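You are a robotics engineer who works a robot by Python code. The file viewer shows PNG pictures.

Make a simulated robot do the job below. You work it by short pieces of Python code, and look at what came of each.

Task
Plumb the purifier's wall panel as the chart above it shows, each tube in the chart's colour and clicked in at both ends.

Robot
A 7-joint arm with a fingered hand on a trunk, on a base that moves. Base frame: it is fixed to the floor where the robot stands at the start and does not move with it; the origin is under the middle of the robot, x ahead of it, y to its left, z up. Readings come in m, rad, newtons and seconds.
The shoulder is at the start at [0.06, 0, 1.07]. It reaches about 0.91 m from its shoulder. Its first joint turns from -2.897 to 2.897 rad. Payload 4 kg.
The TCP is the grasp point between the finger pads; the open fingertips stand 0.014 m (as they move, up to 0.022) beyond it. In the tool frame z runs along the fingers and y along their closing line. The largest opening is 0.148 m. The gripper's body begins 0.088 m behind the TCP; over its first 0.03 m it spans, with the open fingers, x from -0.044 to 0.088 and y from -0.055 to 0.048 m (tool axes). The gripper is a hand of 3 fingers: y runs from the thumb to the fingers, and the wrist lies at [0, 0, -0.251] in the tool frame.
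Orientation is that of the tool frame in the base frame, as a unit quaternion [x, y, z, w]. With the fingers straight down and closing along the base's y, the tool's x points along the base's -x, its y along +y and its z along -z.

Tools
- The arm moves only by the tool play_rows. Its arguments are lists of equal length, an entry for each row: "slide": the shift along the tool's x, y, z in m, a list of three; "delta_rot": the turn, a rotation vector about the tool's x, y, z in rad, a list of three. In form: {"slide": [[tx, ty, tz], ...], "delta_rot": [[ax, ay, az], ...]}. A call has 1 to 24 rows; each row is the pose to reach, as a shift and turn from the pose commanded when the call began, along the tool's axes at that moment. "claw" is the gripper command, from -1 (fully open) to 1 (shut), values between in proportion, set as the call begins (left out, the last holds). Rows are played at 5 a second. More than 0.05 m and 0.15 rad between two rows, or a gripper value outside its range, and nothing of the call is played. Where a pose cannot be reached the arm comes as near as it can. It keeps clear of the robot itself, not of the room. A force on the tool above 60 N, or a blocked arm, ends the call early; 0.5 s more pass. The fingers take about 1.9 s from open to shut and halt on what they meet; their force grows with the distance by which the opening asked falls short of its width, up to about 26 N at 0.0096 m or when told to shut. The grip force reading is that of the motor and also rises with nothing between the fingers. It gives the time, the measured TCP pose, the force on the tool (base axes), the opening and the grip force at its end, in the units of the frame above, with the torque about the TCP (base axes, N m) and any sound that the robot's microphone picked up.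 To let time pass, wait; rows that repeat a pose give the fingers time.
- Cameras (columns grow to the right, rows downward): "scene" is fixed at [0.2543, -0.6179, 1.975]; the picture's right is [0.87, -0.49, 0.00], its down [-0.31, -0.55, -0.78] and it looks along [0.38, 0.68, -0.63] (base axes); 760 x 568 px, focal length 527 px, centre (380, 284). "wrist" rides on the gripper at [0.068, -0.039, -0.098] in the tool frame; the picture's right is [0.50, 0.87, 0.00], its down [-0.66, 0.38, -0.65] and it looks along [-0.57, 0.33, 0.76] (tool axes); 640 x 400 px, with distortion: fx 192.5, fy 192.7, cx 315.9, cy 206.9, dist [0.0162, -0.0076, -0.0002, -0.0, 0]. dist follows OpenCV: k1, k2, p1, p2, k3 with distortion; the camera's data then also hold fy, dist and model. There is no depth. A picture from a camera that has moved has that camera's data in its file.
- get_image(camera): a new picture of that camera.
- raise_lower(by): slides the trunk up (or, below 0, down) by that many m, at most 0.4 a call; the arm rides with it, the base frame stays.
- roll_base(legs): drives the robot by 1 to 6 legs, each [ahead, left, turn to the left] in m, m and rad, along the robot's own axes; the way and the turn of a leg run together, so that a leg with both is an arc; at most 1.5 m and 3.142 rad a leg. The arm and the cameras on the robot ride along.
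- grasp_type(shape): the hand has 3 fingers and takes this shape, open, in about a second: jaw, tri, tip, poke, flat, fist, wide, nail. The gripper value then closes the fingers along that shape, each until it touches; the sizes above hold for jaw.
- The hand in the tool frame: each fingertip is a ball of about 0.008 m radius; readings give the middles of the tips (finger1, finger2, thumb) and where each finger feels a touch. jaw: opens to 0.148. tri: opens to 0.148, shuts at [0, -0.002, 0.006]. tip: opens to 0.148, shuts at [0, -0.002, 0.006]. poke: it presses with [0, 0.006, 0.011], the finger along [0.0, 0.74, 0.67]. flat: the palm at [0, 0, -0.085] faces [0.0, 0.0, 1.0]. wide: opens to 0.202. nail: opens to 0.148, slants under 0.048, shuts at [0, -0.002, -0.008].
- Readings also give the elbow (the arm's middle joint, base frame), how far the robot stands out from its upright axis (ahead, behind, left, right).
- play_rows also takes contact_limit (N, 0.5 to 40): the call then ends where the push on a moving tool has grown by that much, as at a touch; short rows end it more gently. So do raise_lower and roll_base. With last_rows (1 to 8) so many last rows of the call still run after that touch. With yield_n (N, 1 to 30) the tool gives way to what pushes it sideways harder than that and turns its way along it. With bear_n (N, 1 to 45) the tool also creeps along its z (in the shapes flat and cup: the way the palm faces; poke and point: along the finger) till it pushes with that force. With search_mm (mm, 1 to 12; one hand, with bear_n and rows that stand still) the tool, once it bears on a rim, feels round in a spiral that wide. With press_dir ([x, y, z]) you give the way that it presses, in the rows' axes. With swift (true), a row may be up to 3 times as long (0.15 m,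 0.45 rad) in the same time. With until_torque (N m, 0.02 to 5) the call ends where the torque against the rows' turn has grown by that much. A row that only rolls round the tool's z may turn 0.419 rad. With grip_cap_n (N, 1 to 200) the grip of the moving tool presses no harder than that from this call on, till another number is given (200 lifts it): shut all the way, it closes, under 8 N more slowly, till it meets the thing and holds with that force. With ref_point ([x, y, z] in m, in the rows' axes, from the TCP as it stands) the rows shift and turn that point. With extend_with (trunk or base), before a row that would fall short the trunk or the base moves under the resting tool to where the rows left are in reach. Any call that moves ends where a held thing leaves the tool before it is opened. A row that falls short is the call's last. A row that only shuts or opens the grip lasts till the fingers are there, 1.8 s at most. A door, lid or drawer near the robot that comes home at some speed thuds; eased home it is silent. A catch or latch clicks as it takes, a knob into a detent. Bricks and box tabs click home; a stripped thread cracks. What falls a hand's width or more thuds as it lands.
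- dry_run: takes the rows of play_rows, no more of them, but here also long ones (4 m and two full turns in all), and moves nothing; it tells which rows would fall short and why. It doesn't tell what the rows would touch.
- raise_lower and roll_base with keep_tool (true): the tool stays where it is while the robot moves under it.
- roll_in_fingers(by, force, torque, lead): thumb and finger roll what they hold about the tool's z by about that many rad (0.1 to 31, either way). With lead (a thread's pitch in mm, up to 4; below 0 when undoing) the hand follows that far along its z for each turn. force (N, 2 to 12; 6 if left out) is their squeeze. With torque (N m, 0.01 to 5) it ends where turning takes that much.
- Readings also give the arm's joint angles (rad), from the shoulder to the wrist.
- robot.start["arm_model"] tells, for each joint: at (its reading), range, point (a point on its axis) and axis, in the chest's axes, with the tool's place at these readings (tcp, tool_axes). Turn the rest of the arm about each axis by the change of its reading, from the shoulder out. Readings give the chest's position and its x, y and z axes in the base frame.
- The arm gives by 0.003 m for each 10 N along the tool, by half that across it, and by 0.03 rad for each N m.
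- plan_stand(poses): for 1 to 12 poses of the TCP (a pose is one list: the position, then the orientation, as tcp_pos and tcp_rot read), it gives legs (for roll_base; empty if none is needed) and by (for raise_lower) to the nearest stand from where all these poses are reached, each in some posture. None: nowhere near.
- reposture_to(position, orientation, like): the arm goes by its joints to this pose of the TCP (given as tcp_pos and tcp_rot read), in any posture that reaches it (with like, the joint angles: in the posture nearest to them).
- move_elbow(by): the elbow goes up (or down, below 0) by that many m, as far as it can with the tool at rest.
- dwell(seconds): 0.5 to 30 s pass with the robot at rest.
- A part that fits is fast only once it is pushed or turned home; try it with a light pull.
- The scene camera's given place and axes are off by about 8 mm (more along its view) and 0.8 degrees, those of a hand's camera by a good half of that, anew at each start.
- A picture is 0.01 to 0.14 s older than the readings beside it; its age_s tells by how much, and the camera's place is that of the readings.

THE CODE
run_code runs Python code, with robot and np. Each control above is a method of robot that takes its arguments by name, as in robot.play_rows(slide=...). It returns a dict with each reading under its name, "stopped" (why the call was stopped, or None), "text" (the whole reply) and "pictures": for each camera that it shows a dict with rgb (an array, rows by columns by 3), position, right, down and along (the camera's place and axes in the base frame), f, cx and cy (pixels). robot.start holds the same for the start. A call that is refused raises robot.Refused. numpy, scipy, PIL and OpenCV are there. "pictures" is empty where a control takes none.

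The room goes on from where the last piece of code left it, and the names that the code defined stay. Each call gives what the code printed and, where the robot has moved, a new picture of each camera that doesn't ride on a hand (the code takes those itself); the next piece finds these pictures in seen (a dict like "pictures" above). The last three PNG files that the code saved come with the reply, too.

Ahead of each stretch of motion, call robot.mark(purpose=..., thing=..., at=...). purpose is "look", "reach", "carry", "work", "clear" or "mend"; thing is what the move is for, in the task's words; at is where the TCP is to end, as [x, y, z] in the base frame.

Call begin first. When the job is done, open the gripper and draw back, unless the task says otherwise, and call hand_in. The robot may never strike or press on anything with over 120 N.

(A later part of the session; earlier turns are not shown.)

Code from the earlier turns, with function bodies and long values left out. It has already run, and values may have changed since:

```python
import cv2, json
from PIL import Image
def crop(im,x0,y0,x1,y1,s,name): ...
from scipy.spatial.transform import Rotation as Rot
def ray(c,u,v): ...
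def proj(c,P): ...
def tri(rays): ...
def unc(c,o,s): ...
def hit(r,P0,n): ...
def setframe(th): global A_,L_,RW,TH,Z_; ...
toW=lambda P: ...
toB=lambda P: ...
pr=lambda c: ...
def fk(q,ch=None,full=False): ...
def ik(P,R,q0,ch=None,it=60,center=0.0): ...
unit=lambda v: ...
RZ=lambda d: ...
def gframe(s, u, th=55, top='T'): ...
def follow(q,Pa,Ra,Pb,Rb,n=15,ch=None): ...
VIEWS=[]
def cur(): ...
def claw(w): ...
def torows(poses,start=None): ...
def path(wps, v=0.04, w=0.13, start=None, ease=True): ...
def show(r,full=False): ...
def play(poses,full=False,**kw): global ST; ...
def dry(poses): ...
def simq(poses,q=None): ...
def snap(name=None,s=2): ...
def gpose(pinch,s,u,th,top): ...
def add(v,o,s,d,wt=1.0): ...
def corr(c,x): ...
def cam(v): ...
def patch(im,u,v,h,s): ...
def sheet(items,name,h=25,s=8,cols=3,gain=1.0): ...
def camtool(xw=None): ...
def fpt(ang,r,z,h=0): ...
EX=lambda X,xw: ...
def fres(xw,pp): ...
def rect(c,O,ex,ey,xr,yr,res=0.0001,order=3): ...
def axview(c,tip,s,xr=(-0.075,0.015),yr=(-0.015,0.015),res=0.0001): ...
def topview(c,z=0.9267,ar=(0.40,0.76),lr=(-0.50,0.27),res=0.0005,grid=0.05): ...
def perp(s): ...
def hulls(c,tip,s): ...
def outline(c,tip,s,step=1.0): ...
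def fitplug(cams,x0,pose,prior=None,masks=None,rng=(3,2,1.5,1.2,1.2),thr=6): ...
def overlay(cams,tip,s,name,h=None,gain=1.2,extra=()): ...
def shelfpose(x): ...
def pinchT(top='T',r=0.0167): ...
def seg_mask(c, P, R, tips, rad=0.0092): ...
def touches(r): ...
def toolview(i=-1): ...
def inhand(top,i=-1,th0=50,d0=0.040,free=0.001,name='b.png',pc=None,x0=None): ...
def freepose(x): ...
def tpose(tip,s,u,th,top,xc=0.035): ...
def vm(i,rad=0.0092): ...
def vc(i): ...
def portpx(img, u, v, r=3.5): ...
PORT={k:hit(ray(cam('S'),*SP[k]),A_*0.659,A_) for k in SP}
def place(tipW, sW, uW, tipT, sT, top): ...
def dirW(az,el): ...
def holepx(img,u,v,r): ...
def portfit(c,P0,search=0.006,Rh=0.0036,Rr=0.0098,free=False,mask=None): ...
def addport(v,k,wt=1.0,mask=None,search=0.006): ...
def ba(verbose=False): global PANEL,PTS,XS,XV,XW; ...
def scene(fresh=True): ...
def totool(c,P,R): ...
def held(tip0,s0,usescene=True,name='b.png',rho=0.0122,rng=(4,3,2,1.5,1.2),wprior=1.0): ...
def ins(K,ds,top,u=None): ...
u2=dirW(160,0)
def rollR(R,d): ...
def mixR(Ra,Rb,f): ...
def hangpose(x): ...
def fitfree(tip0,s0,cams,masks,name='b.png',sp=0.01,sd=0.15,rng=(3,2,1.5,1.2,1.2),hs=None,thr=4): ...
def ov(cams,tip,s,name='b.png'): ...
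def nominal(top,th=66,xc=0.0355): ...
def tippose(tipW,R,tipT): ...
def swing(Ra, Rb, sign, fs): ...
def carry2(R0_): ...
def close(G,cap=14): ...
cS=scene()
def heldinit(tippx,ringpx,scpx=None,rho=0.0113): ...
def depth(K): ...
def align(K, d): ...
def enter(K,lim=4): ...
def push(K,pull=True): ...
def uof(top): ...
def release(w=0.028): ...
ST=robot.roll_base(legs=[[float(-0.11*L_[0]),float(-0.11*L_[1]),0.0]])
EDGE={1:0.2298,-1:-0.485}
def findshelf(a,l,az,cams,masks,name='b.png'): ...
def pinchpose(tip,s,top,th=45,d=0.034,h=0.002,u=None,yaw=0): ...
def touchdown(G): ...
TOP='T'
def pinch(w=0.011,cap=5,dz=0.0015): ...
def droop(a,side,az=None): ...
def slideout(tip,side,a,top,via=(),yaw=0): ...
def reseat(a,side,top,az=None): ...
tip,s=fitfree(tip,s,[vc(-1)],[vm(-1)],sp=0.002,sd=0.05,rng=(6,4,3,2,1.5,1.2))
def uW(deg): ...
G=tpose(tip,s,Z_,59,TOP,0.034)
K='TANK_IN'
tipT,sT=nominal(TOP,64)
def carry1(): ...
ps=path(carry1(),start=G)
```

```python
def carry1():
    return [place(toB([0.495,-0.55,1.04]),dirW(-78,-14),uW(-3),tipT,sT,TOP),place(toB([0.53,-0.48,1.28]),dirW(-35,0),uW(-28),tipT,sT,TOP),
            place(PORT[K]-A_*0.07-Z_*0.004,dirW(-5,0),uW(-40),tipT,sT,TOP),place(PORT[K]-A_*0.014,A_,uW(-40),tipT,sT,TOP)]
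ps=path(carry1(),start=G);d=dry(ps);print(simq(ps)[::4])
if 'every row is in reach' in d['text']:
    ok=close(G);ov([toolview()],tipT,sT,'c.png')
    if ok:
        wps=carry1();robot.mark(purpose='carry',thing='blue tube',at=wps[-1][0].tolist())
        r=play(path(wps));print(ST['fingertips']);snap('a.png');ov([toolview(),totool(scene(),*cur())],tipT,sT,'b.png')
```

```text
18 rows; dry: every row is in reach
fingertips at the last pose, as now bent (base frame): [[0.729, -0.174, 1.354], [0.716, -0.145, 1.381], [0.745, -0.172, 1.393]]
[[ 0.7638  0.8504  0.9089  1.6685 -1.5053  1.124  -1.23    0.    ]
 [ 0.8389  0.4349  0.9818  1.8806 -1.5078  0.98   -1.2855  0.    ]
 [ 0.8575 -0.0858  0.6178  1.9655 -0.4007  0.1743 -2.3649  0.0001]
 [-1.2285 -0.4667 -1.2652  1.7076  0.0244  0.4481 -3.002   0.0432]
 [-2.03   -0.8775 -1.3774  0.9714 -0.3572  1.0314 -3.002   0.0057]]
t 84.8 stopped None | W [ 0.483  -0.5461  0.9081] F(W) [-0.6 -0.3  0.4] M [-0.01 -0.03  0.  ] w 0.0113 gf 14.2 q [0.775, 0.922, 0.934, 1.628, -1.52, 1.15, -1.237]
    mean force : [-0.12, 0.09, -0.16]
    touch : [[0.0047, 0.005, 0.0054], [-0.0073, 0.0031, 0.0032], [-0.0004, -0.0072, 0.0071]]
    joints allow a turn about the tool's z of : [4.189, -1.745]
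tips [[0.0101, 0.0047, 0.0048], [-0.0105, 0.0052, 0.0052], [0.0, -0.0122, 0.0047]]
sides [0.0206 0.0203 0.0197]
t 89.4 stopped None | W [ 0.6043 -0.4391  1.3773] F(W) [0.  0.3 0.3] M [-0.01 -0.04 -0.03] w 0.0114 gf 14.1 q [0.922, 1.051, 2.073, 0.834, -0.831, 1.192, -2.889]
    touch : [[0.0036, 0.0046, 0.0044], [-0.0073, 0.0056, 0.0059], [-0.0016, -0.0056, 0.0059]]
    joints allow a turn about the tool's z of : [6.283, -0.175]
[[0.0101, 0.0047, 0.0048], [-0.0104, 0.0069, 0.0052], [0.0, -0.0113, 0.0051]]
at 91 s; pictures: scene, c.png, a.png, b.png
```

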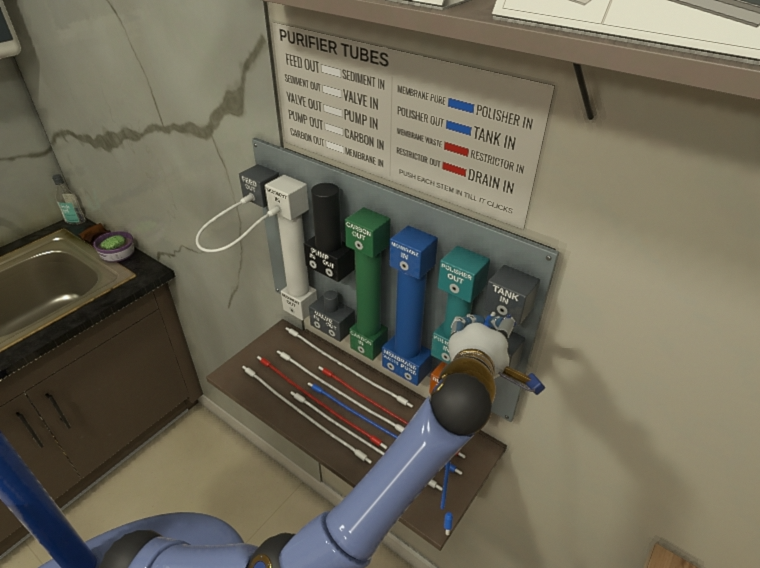

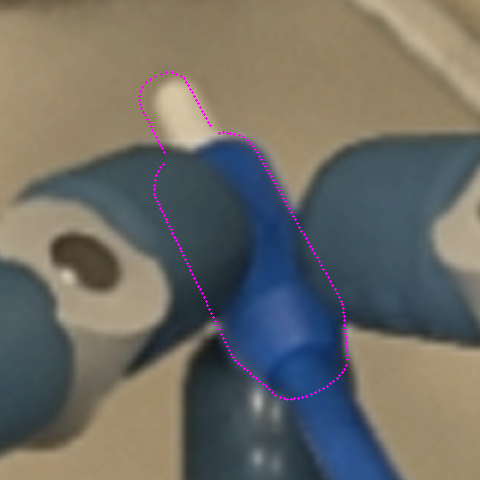

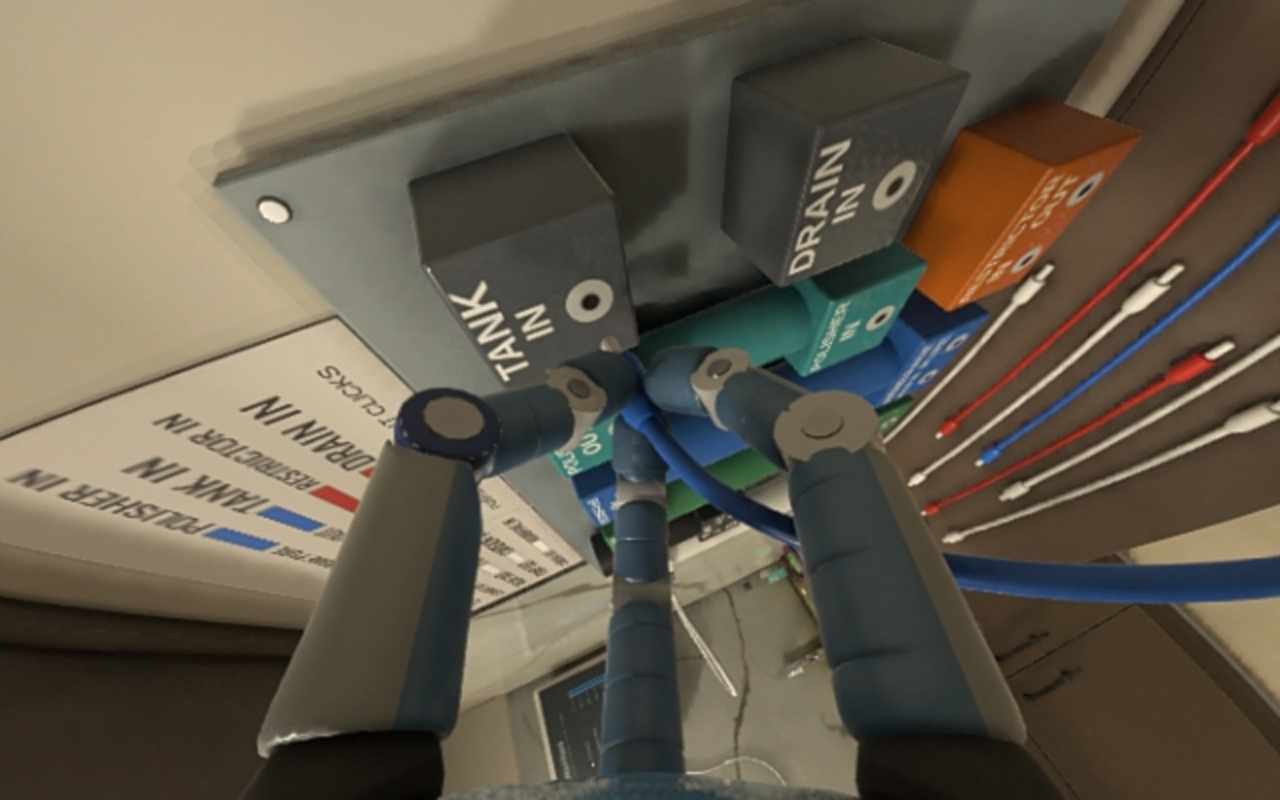

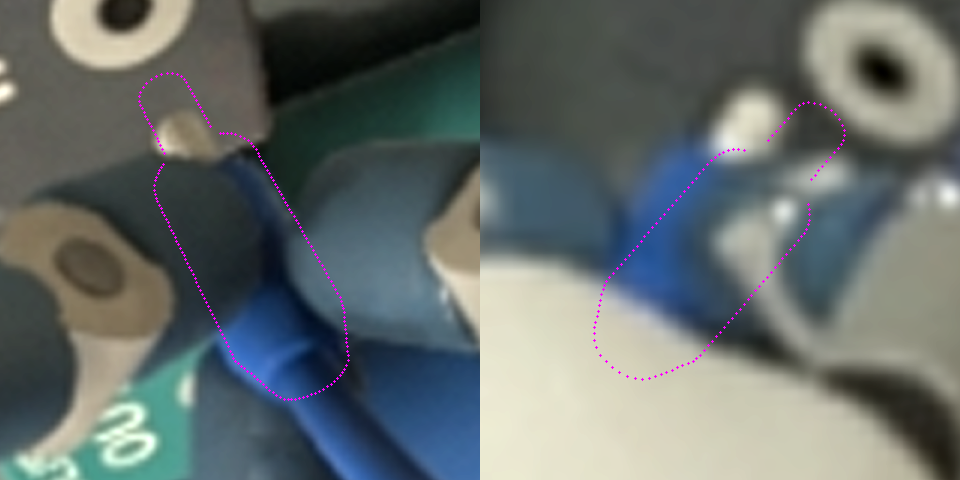

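```python
def picks(gain=1.4,new=True):
    global SO,cS
    if new:snap()
    cS=scene();P,R=cur();q=proj(cS,P+R@(tipT-0.012*sT))[0];SO=(int(q[0])-20,int(q[1])-22)
    a=cv2.resize(np.clip(VIEWS[-1]['rgb'][140:230,280:360]*gain,0,255).astype(np.uint8),None,fx=10,fy=10,interpolation=cv2.INTER_CUBIC)
    b=cv2.resize(patch(cS['rgb'],SO[0]+23,SO[1]+23,23,1)[:45,:40],None,fx=20,fy=20,interpolation=cv2.INTER_CUBIC)
    Image.fromarray(np.hstack([a,b])).save('p.png')
def solve(tp,rg,sc=None,refine=True):
    global tipT,sT
    t0,s0=heldinit(unc(tp,(280,140),10),None if rg is None else unc(rg,(280,140),10),None if sc is None else unc((sc[0]-800,sc[1]),SO,20))
    tipT,sT=t0,s0
    if refine:
        t1,s1=held(t0,s0,usescene=False,rng=(1.3,1.2),rho=0.0113,name='c.png')
        if np.linalg.norm(t1-t0)<0.002:tipT,sT=(t0+t1)/2,unit(s0+s1)
    ov([toolview(),totool(cS,*cur())],tipT,sT,'b.png');print('off',depth(K),'dir',toW(cur()[1]@sT))
def portcheck(K):
    # where the wrist picture puts the port, against the map (tool pose as read)
    P,R=cur();c=toolview();c['position']=P+R@c['position']
    for k in('right','down','along'):c[k]=R@c[k]
    q,f=portfit(c,PORT[K],0.003,mask=vm(-1,0.0105));e=toW(hit(ray(c,*q),PORT[K],A_)-PORT[K]);print('port seen off map',e,round(f,2));return e
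picks()
```

```text
at 95 s; pictures: p.png
```

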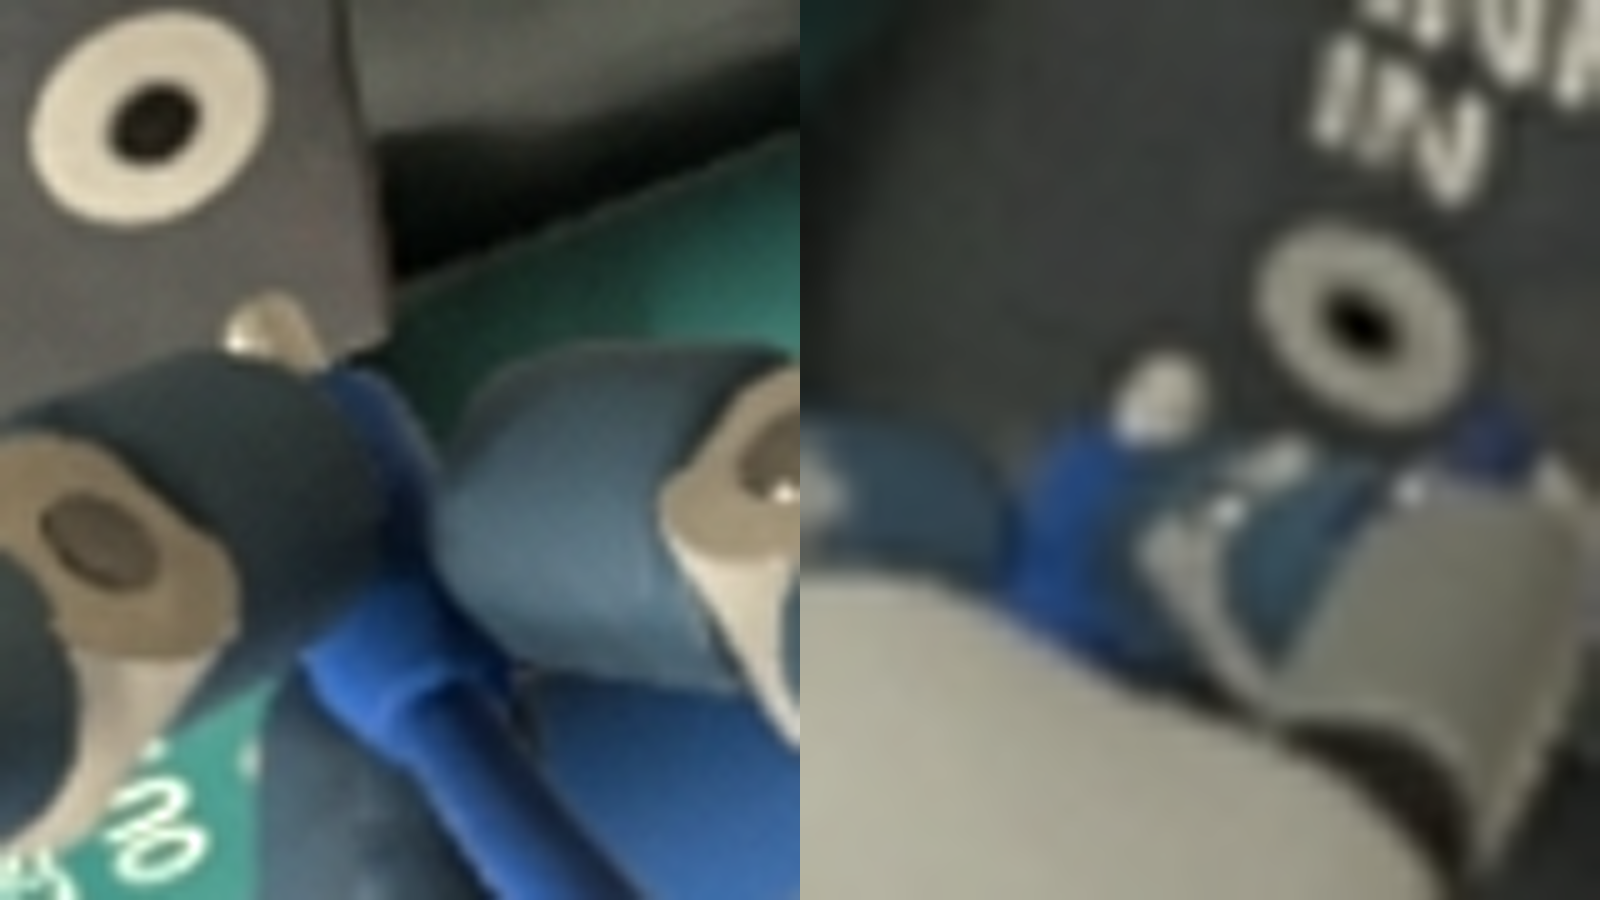

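```python
solve((262,325),(443,715),(1165,392));e=portcheck(K)
```

```text
[ 0.2 -0.1 -0.1  0.2  0.3  0.3  0.2 -0.2  0.9 -0.2]
init [-0.0052 -0.0087  0.039 ] [-0.1196 -0.2588  0.9585]
fit n [60] rms 0.31 sd [0.0002 0.0001 0.0002 0.0044 0.0056]
tipT [-0.0049 -0.0085  0.0385] sT [-0.1114 -0.2527  0.9611] theta 74.0 d [0.0117 0.0115 0.0113] ax [-0.0374 -0.0353 -0.032 ]
  tip W [ 0.6426 -0.4294  1.3732] dir W [ 0.9742  0.211  -0.0804]
off [-0.0134  0.0099 -0.0023] dir [ 0.9744  0.212  -0.0752]
port seen off map [ 0.     -0.001   0.0001] 0.06
at 95 s; pictures: c.png, b.png
```

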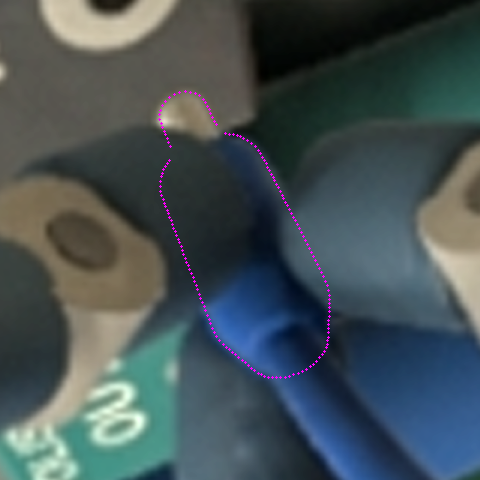

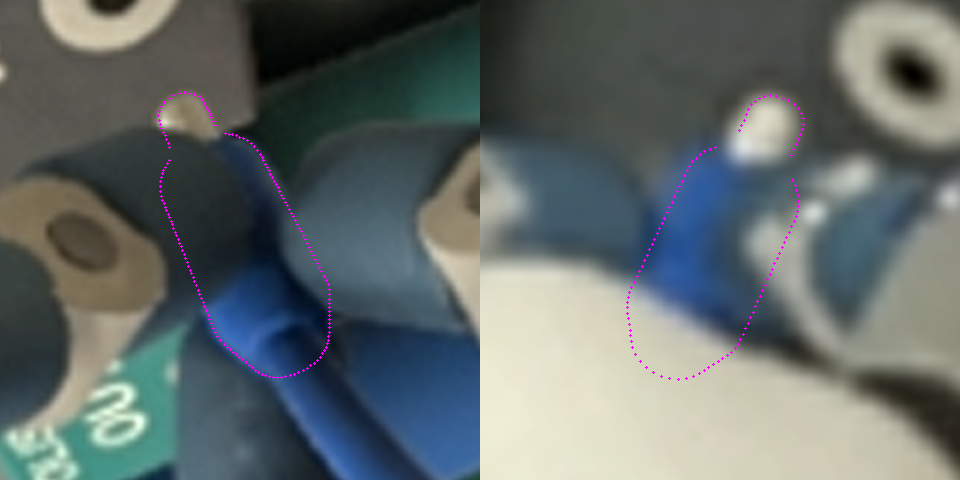

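```python
PORT[K]=PORT[K]+toB(e)*0.6
r=enter(K);snap();ov([toolview(),totool(scene(),*cur())],tipT,sT,'a.png')
```

```text
t 97.6 stopped None | W [ 0.6187 -0.4419  1.3784] F(W) [-1.2 -0.8 -1.4] M [-0.    0.02  0.01] w 0.0103 gf 13.8 q [1.072, 1.016, 1.991, 1.15, -0.942, 0.843, -2.604]
    touch : [[0.0042, 0.0047, 0.0044], [-0.0069, 0.0037, 0.0054], [-0.0014, -0.0059, 0.0062]]
    joints allow a turn about the tool's z of : [6.283, -0.524]
depth [ 0.0025 -0.0007  0.002 ]
at 98 s; pictures: scene, a.png
```

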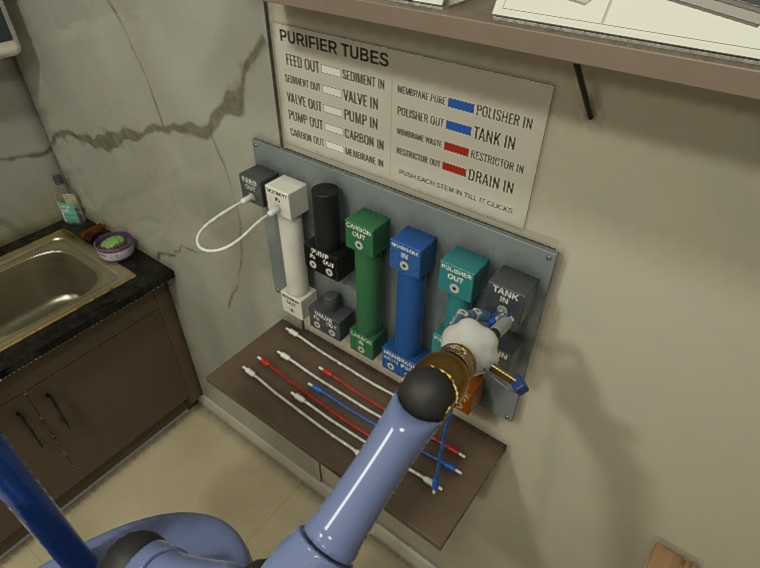

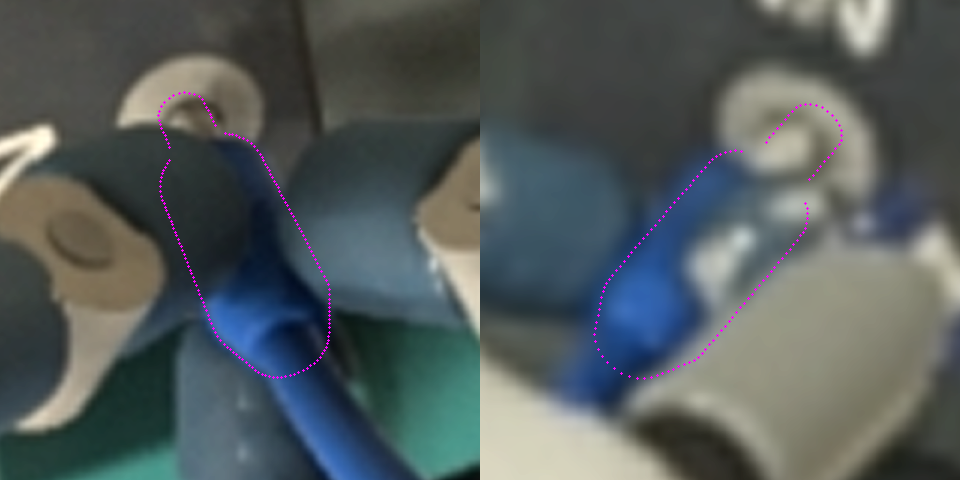

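```python
def push(K,pull=True):
    P,R=cur();d=depth(K);d0=d[0];n=max(2,int(np.ceil((0.024-d0)/0.004)));lat=-toB([0,d[1],d[2]])*0.8
    r=play([(P+A_*x+lat,R) for x in np.linspace(0,0.024-d0,n+1)[1:]],contact_limit=24);print('depth',depth(K))
    sn='snap' in r['text'] or 'click' in r['text'];print('SNAP' if sn else 'no snap')
    if sn and pull:
        P,R=cur();f=-toW(r['force'])[0];b=(f+8)/1640
        r=play([(P-A_*x,R) for x in(b*0.45,b*0.8,b)]);print('pull depth',depth(K))
    return sn
sn=push(K);snap('a.png')
```

```text
t 100.0 stopped None | W [ 0.6342 -0.441   1.3756] F(W) [-12.2  -1.2   0.4] M [-0.   -0.03  0.04] w 0.0118 gf 13.8 q [1.011, 1.014, 1.962, 1.091, -0.948, 0.845, -2.62]
    touch : [[0.0045, 0.0046, 0.0039], [-0.0072, 0.0048, 0.0051], [-0.0005, -0.0054, 0.0049]]
    joints allow a turn about the tool's z of : [6.283, -0.349]
    heard : snap
depth [ 0.0179  0.0003 -0.0008]
SNAP
t 101.3 stopped None | W [ 0.6309 -0.4393  1.3734] F(W) [ 6.7 -2.4  2. ] M [-0.02 -0.08 -0.04] w 0.0102 gf 13.9 q [1.04, 1.014, 1.969, 1.126, -0.944, 0.831, -2.608]
    touch : [[0.0044, 0.0042, 0.0037], [-0.0064, 0.0026, 0.0052], [-0.0017, -0.0075, 0.0054]]
    joints allow a turn about the tool's z of : [6.283, -0.524]
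pull depth [ 0.0147  0.0019 -0.003 ]
at 101 s; pictures: scene, a.png
```

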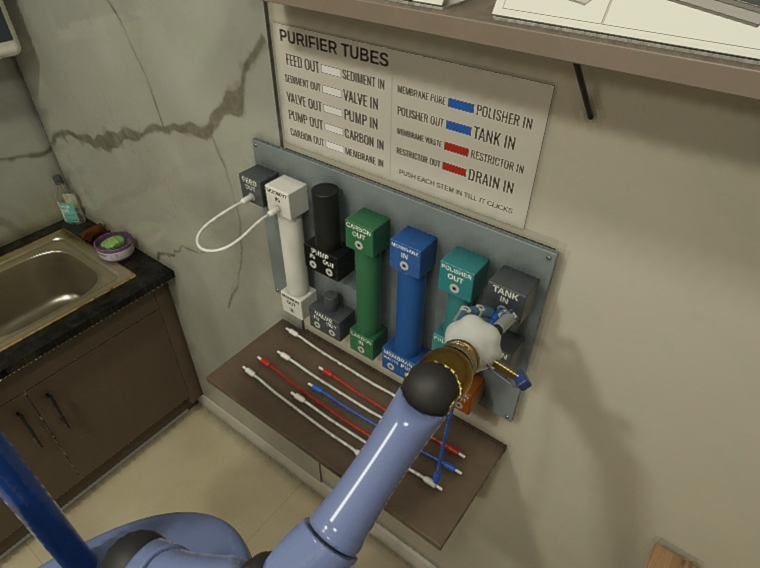

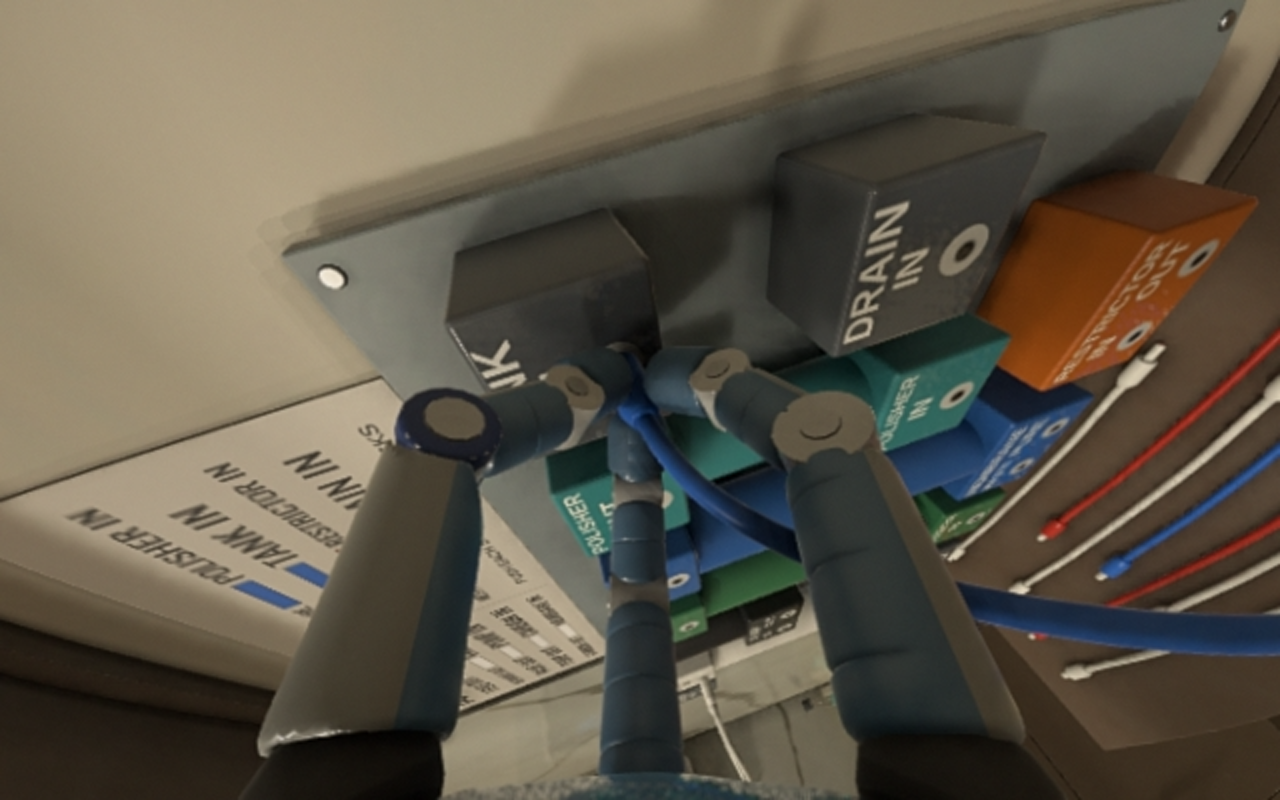

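```python
def tohang(K0,top,az,extra=0.05):
    global u2
    P,R=cur();u=uof(TOP);u2=dirW(az,0);pw=toW(PORT[K0])
    tip=toB([0.494,pw[1],pw[2]-0.345]);s=unit(toB([-0.07,0,-1]));G2=tpose(tip,s,u2,63,top,0.034);pre=(G2[0]+u2*extra+Z_*0.005,G2[1])
    side=toW(u2)[1]*0.05
    wps=[(P+u*0.035-A_*0.03,R),(toB([0.455,pw[1]+side,pw[2]+0.02]),mixR(R,pre[1],0.25)),(toB([0.425,pw[1]+side,pw[2]-0.15]),mixR(R,pre[1],0.7)),pre]
    print('turn',np.degrees(Rot.from_matrix(R.T@pre[1]).as_rotvec()).round(0))
    return wps,tip,s
wps,tip,s=tohang(K,'1',200);d=dry(path(wps))
if 'every row is in reach' in d['text']:
    robot.mark(purpose='clear',thing='blue tube',at=wps[0][0].tolist());release()
    robot.mark(purpose='reach',thing='free end of the blue tube',at=wps[-1][0].tolist())
    r=play(path(wps),claw=claw(0.036));snap('a.png');cS=scene();ov([vc(-1),cS],tip,s,'b.png')
```

```text
turn [-42.  32.   8.]
15 rows; dry: every row is in reach
fingertips at the last pose, as now bent (base frame): [[0.581, -0.254, 1.069], [0.585, -0.236, 1.076], [0.599, -0.251, 1.075]]
t 104.1 stopped None | W [ 0.6322 -0.4394  1.3754] F(W) [-0.1 -0.1 -0.4] M [0.01 0.02 0.  ] w 0.0287 gf 0.1 q [1.03, 1.012, 1.965, 1.114, -0.942, 0.838, -2.613]
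    mean force : [0.57, -0.63, 0.1]
    joints allow a turn about the tool's z of : [6.283, -0.349]
[[0.0196, 0.011, 0.0063], [-0.0181, 0.0107, 0.0065], [-0.0002, -0.0217, 0.0055]]
t 107.6 stopped None | W [ 0.4412 -0.4586  1.0756] F(W) [-0.   0.2 -0.7] M [ 0.02 -0.04  0.  ] w 0.0372 gf 0.0 q [1.339, 1.084, 1.754, 1.539, -0.883, 1.393, -2.55]
    joints allow a turn about the tool's z of : [6.283, -0.524]
at 108 s; pictures: scene, a.png, b.png
```

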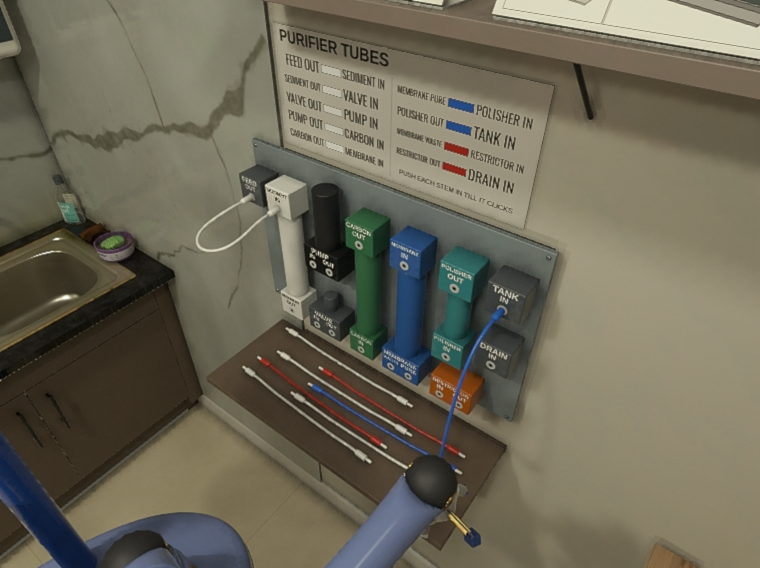

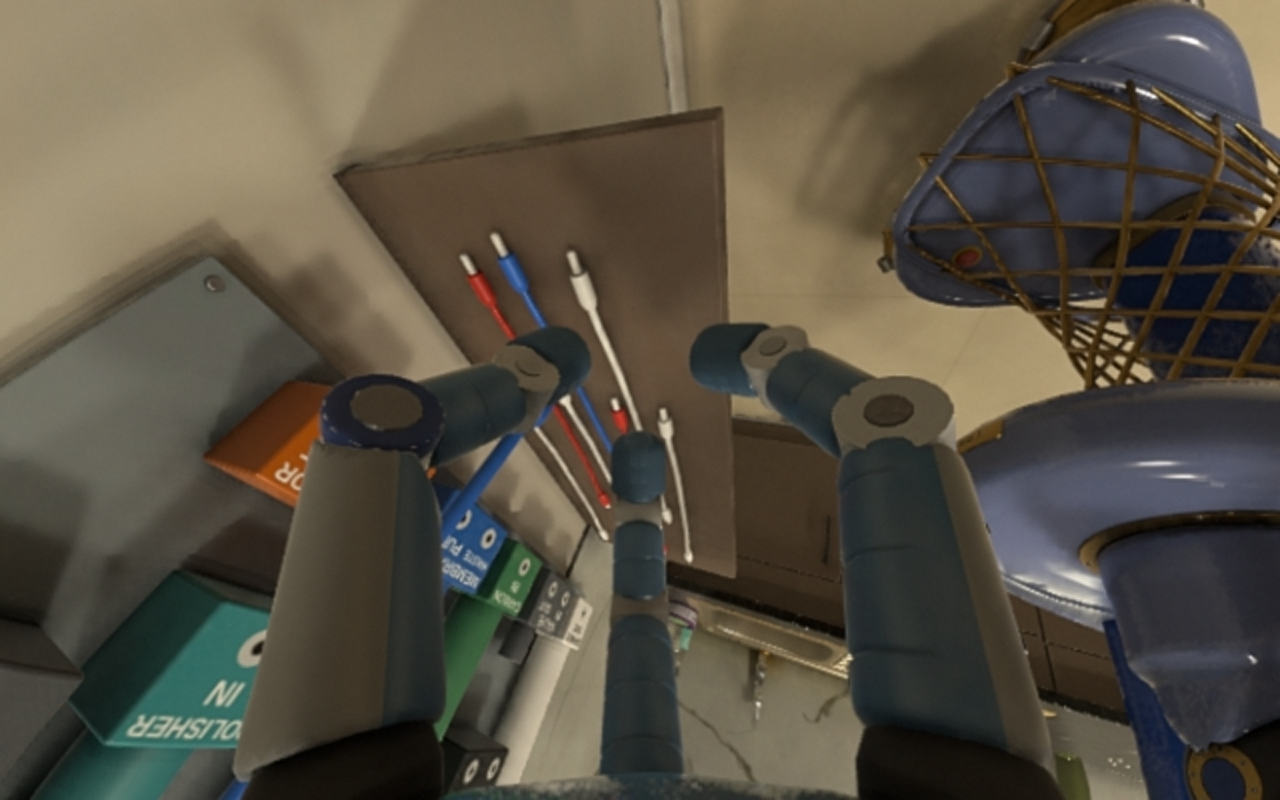

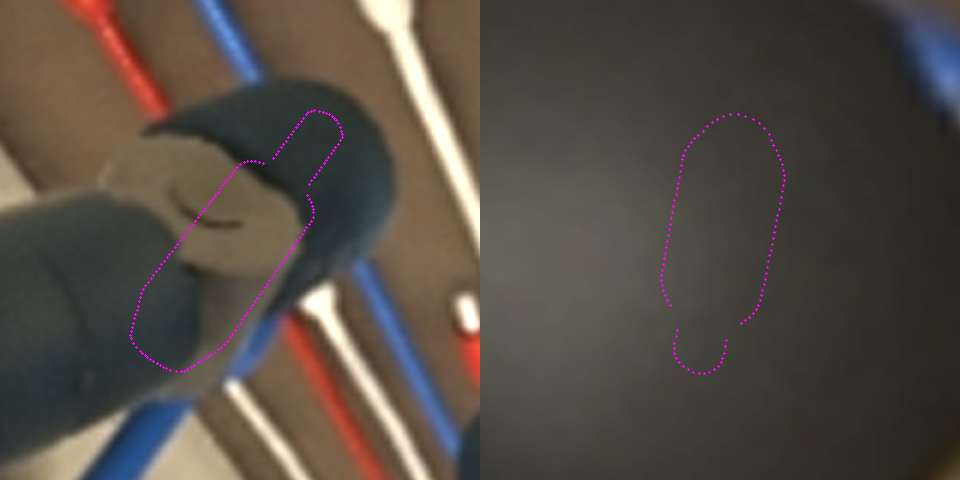

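```python
def ridge(img,u,v,n,col,h=4):
    ts=np.arange(-h,h+.01,0.1);px=np.array([u,v])+np.outer(ts,n)
    g=cv2.remap(img.astype(np.float32),px[:,:1].astype(np.float32),px[:,1:].astype(np.float32),cv2.INTER_CUBIC)[:,0]
    f={'b':g[:,2]-g[:,0],'r':g[:,0]-g[:,1],'w':g.mean(1)}[col];w_=np.clip(f-(f.max()+f.min())/2,0,None);return np.array([u,v])+np.array(n)*(w_@ts)/w_.sum()
q1,q2=ridge(cS['rgb'],443,450,(1,0),'b'),ridge(cS['rgb'],446,432,(1,0),'b');nrm=np.cross(ray(cS,*q1)[1],ray(cS,*q2)[1])
for px in[(252,224),(240,239),(230,251)]:
    q=ridge(VIEWS[-1]['rgb'],*px,unit([1,0.8]),'b',7);print(q,toW(hit(ray(vc(-1),*q),cS['position'],nrm)))
```

```text
[252.1113 224.089 ] [ 0.4933 -0.4377  1.0899]
[240.726  239.5808] [ 0.4945 -0.4379  1.1039]
[231.9951 252.5961] [ 0.4943 -0.4384  1.1145]
at 108 s; pictures: none, as the robot has not moved
```

```python
TOP='1';tip=toB([0.491,-0.4375,1.030]);G=tpose(tip,s,u2,63,TOP,0.034)
robot.mark(purpose='reach',thing='free end of the blue tube',at=G[0].tolist())
r=play(path([G],v=0.02));snap('a.png')
tip,s=fitfree(tip,s,[vc(-1)],[vm(-1)],sp=0.0015,sd=0.04,rng=(6,4,3,2,1.5,1.2))
G=tpose(tip,s,u2,63,TOP,0.034);print('corr',toW(G[0]-cur()[0]))
K0='TANK_IN';K='POL_OUT';tipT,sT=nominal(TOP,73,0.0345)
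def carry2(R0_,K0,K,tilt=35):
    p0_,p1=toW(PORT[K0]),toW(PORT[K]);sg=np.sign(p1[1]-p0_[1])
    F=place(PORT[K]-A_*0.014,A_,uW(sg*tilt),tipT,sT,TOP);Rs=swing(R0_,F[1],sg,(0.28,0.58,0.86))
    return [tippose(toB(p_),R_,tipT) for p_,R_ in zip(([0.52,p1[1]+sg*0.015,p1[2]-0.275],[0.56,p1[1]+sg*0.05,p1[2]-0.145],[0.605,p1[1]+sg*0.02,p1[2]-0.03]),Rs)]+[F]
ps=path(carry2(G[1],K0,K),start=G,w=0.145);d=dry(ps)
```

```text
t 108.8 stopped None | W [ 0.4921 -0.437   1.0701] F(W) [ 0.3 -0.3  0.7] M [-0.02  0.04 -0.03] w 0.0372 gf 0.1 q [1.182, 1.073, 1.684, 1.457, -0.899, 1.365, -2.501]
    joints allow a turn about the tool's z of : [6.283, -0.524]
fit n [123] rms 0.37 sd [0.0001 0.0004 0.0005 0.0105 0.0096]
tip W [ 0.4937 -0.4353  1.0318] dir W [-0.0604  0.0081 -0.9981]
corr [0.0015 0.0005 0.0012]
turn [-22. -76. 146.]
21 rows; dry: every row is in reach
fingertips at the last pose, as now bent (base frame): [[0.696, -0.062, 1.395], [0.701, -0.103, 1.378], [0.686, -0.07, 1.351]]
at 109 s; pictures: scene, a.png, b.png
```

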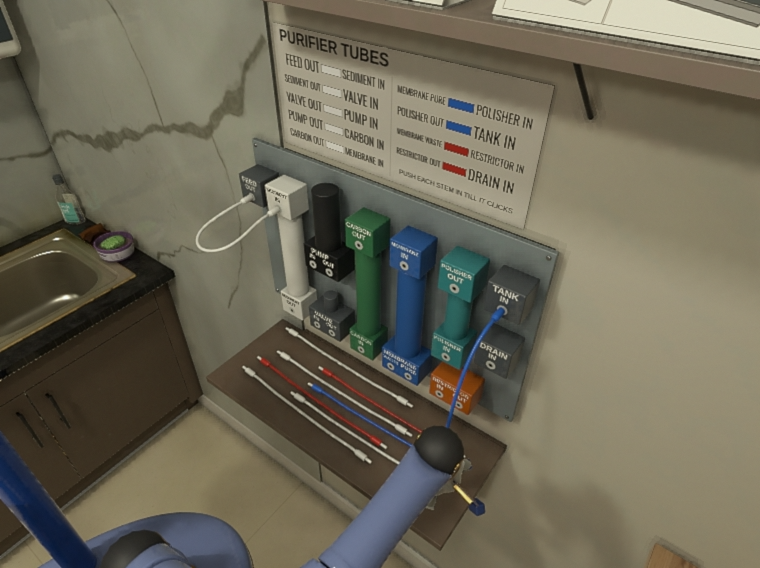

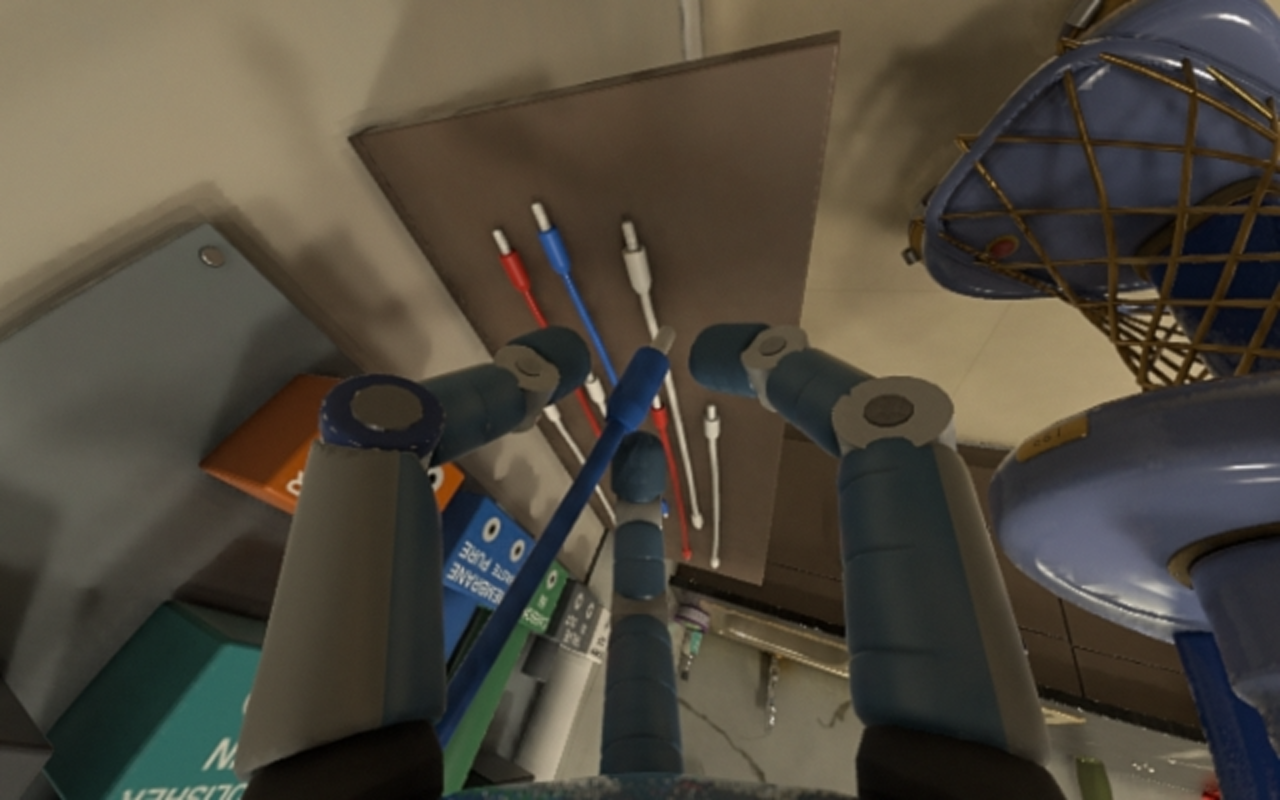

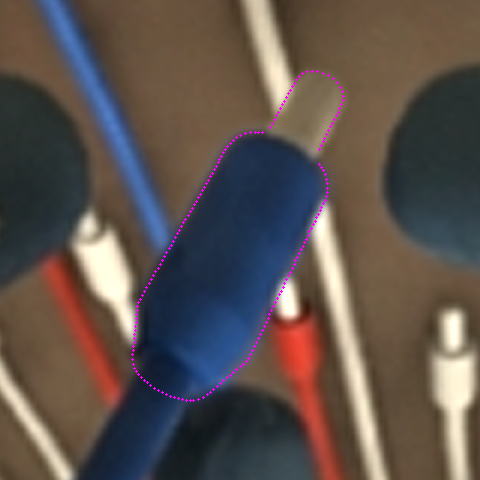

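```python
ok=close(G)
if ok:
    wps=carry2(cur()[1],K0,K);robot.mark(purpose='carry',thing='free end of the blue tube',at=wps[-1][0].tolist())
    r=play(path(wps,w=0.145));print(ST['fingertips']);snap('a.png');picks(new=False)
```

```text
t 110.4 stopped None | W [ 0.4917 -0.4362  1.0706] F(W) [-1.1 -0.5  0.6] M [-0.01  0.03 -0.01] w 0.012 gf 14.5 q [1.185, 1.075, 1.688, 1.461, -0.895, 1.36, -2.501]
    mean force : [-0.02, -0.2, 0.09]
    touch : [[0.0051, 0.0014, 0.0073], [-0.0061, 0.0022, 0.0049], [0.0002, -0.0093, 0.0037]]
    joints allow a turn about the tool's z of : [6.283, -0.524]
tips [[0.0077, 0.0055, 0.0054], [-0.0101, 0.006, 0.005], [0.0001, -0.0138, 0.0048]]
sides [0.0178 0.0223 0.0208]
turn [-22. -77. 145.]
t 115.1 stopped None | W [ 0.6027 -0.342   1.3764] F(W) [ 0.6  0.8 -0.2] M [ 0.03 -0.    0.  ] w 0.0119 gf 14.2 q [1.712, 0.197, 1.81, 1.621, 0.307, 0.269, -0.105]
    touch : [[0.0037, 0.0002, 0.0061], [-0.0058, 0.0008, 0.0045], [0.0003, -0.0096, 0.0047]]
    joints allow a turn about the tool's z of : [3.491, -4.014]
[[0.0081, 0.0033, 0.0051], [-0.0087, 0.0051, 0.0046], [0.0001, -0.0138, 0.0048]]
at 115 s; pictures: scene, a.png, p.png
```

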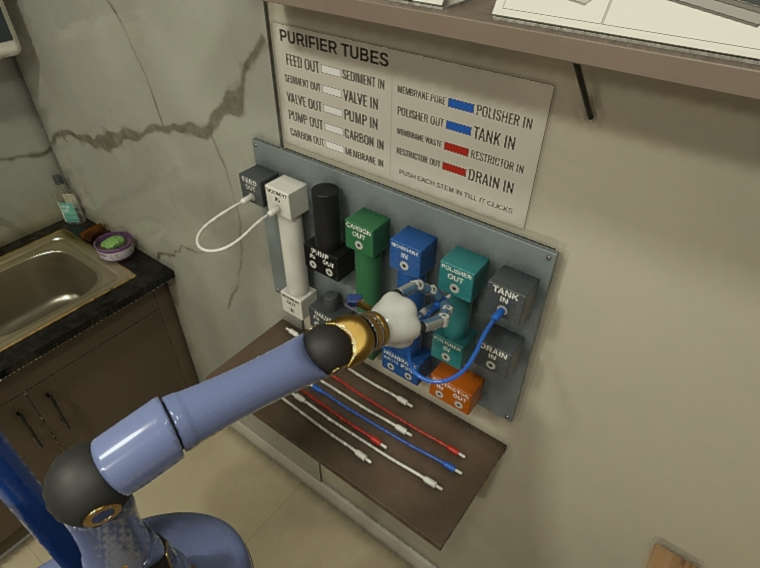

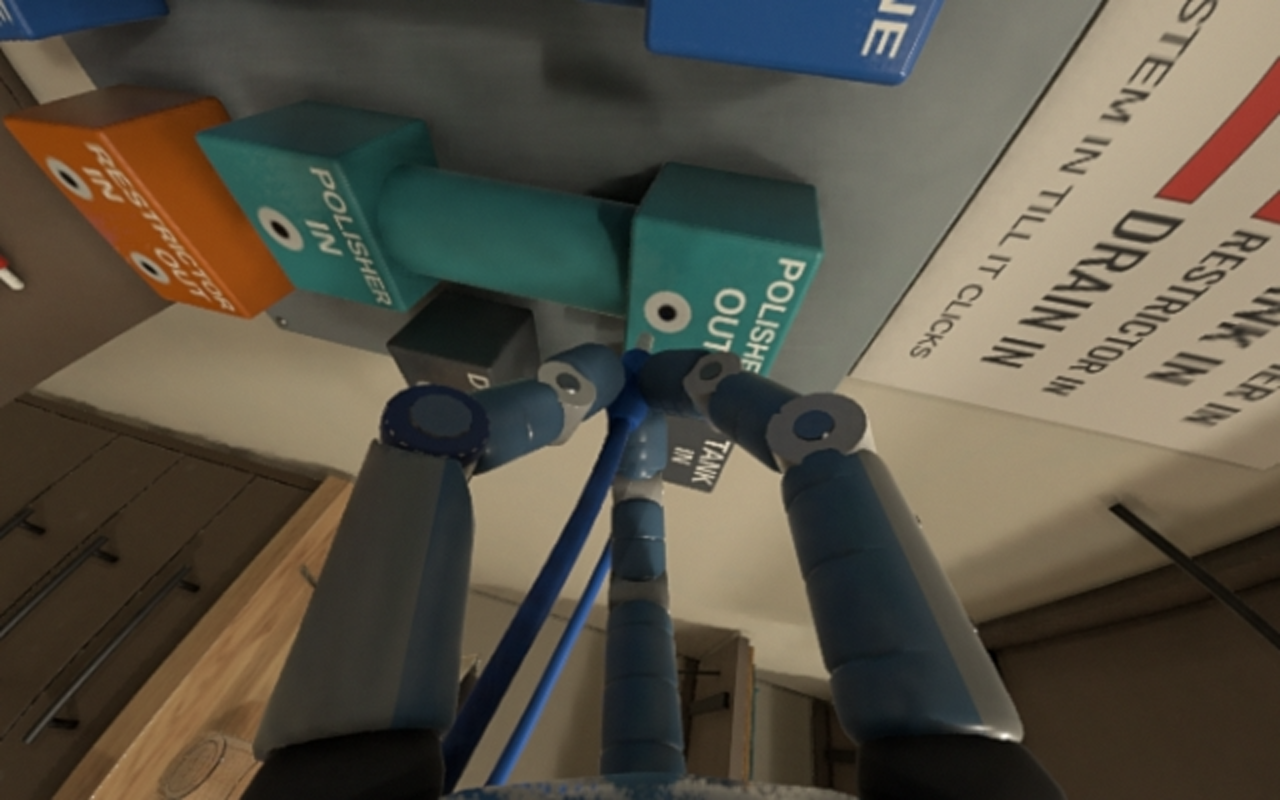

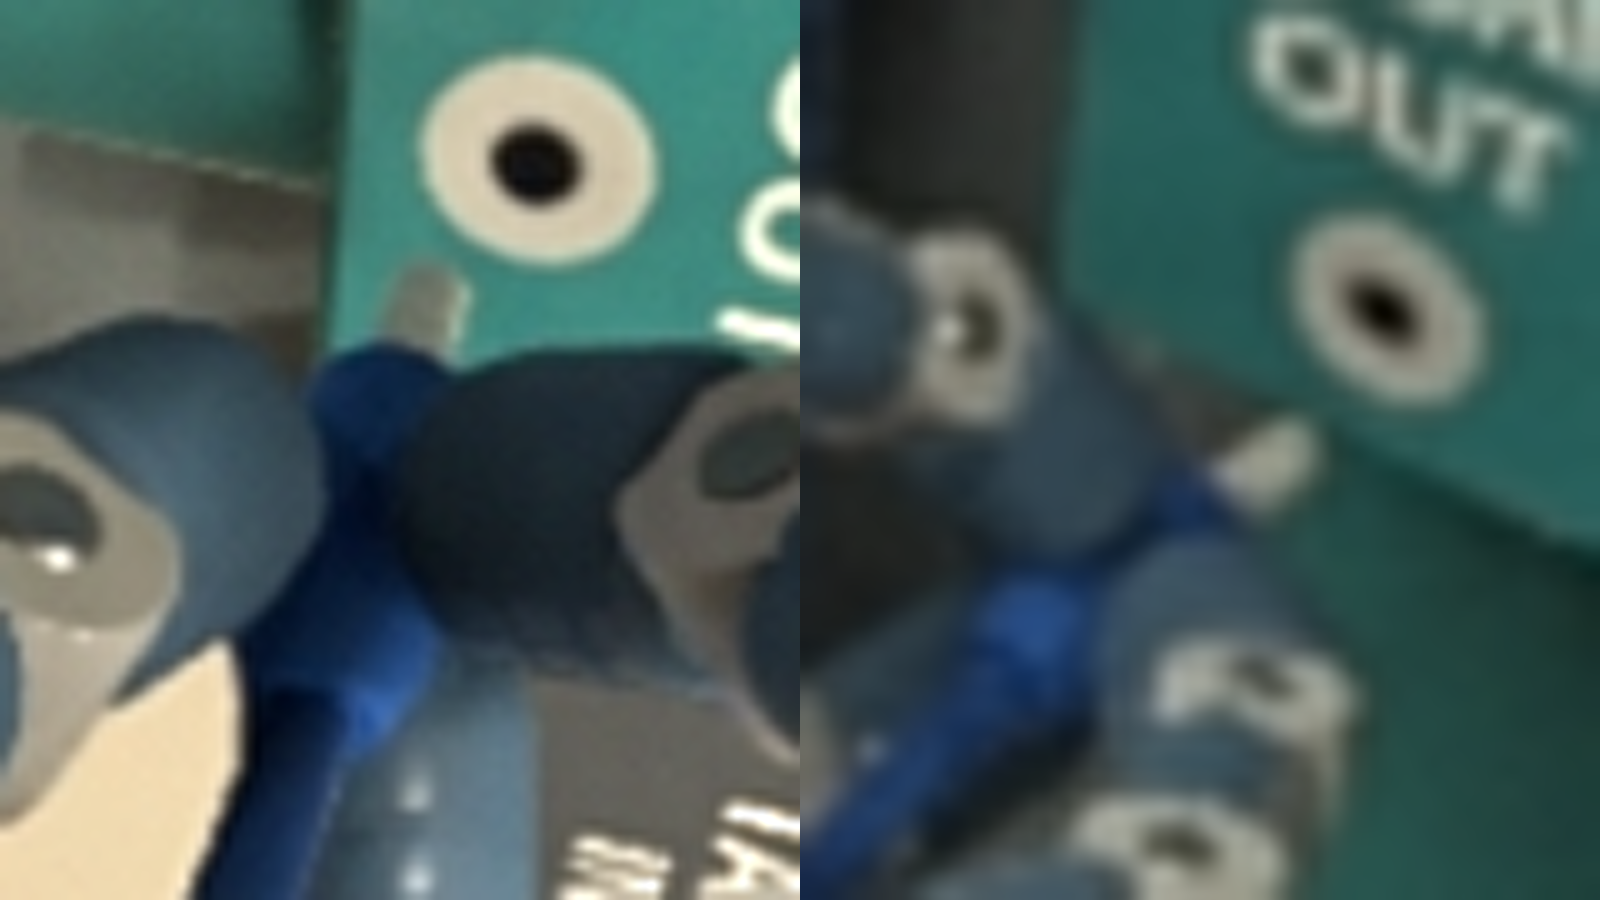

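```python
solve((432,290),(303,730),(1285,452));e=portcheck(K);PORT[K]=PORT[K]+toB(e)*0.6
r=enter(K);snap();ov([toolview(),totool(scene(),*cur())],tipT,sT,'a.png')
```

```text
[ 0.2 -0.2 -0.  -0.4  0.2  0.1  0.1 -0.3 -0.6  0.5]
init [0.0047 0.0011 0.0379] [0.1814 0.119  0.9762]
fit n [63] rms 0.25 sd [0.0002 0.0001 0.0002 0.0068 0.0042]
tipT [0.0042 0.0013 0.0381] sT [0.1588 0.1225 0.9797] theta 78.4 d [0.0109 0.0109 0.011 ] ax [-0.0315 -0.0344 -0.0351]
  tip W [ 0.6405 -0.345   1.3702] dir W [ 0.9958 -0.0696 -0.0602]
off [-0.0158 -0.0006 -0.0054] dir [ 0.9967 -0.0585 -0.0569]
port seen off map [-0.      0.0013 -0.0008] 0.03
t 116.7 stopped None | W [ 0.6218 -0.3431  1.3798] F(W) [-2.3  1.6  0.5] M [0.03 0.01 0.  ] w 0.0125 gf 14.4 q [1.454, 0.286, 1.623, 1.597, 0.293, 0.204, -0.173]
    touch : [[0.0042, 0.0003, 0.0059], [-0.0055, 0.0012, 0.0041], [-0.0006, -0.0106, 0.005]]
    joints allow a turn about the tool's z of : [3.84, -4.014]
depth [ 0.0037 -0.0004  0.0008]
at 117 s; pictures: scene, c.png, b.png, a.png
```

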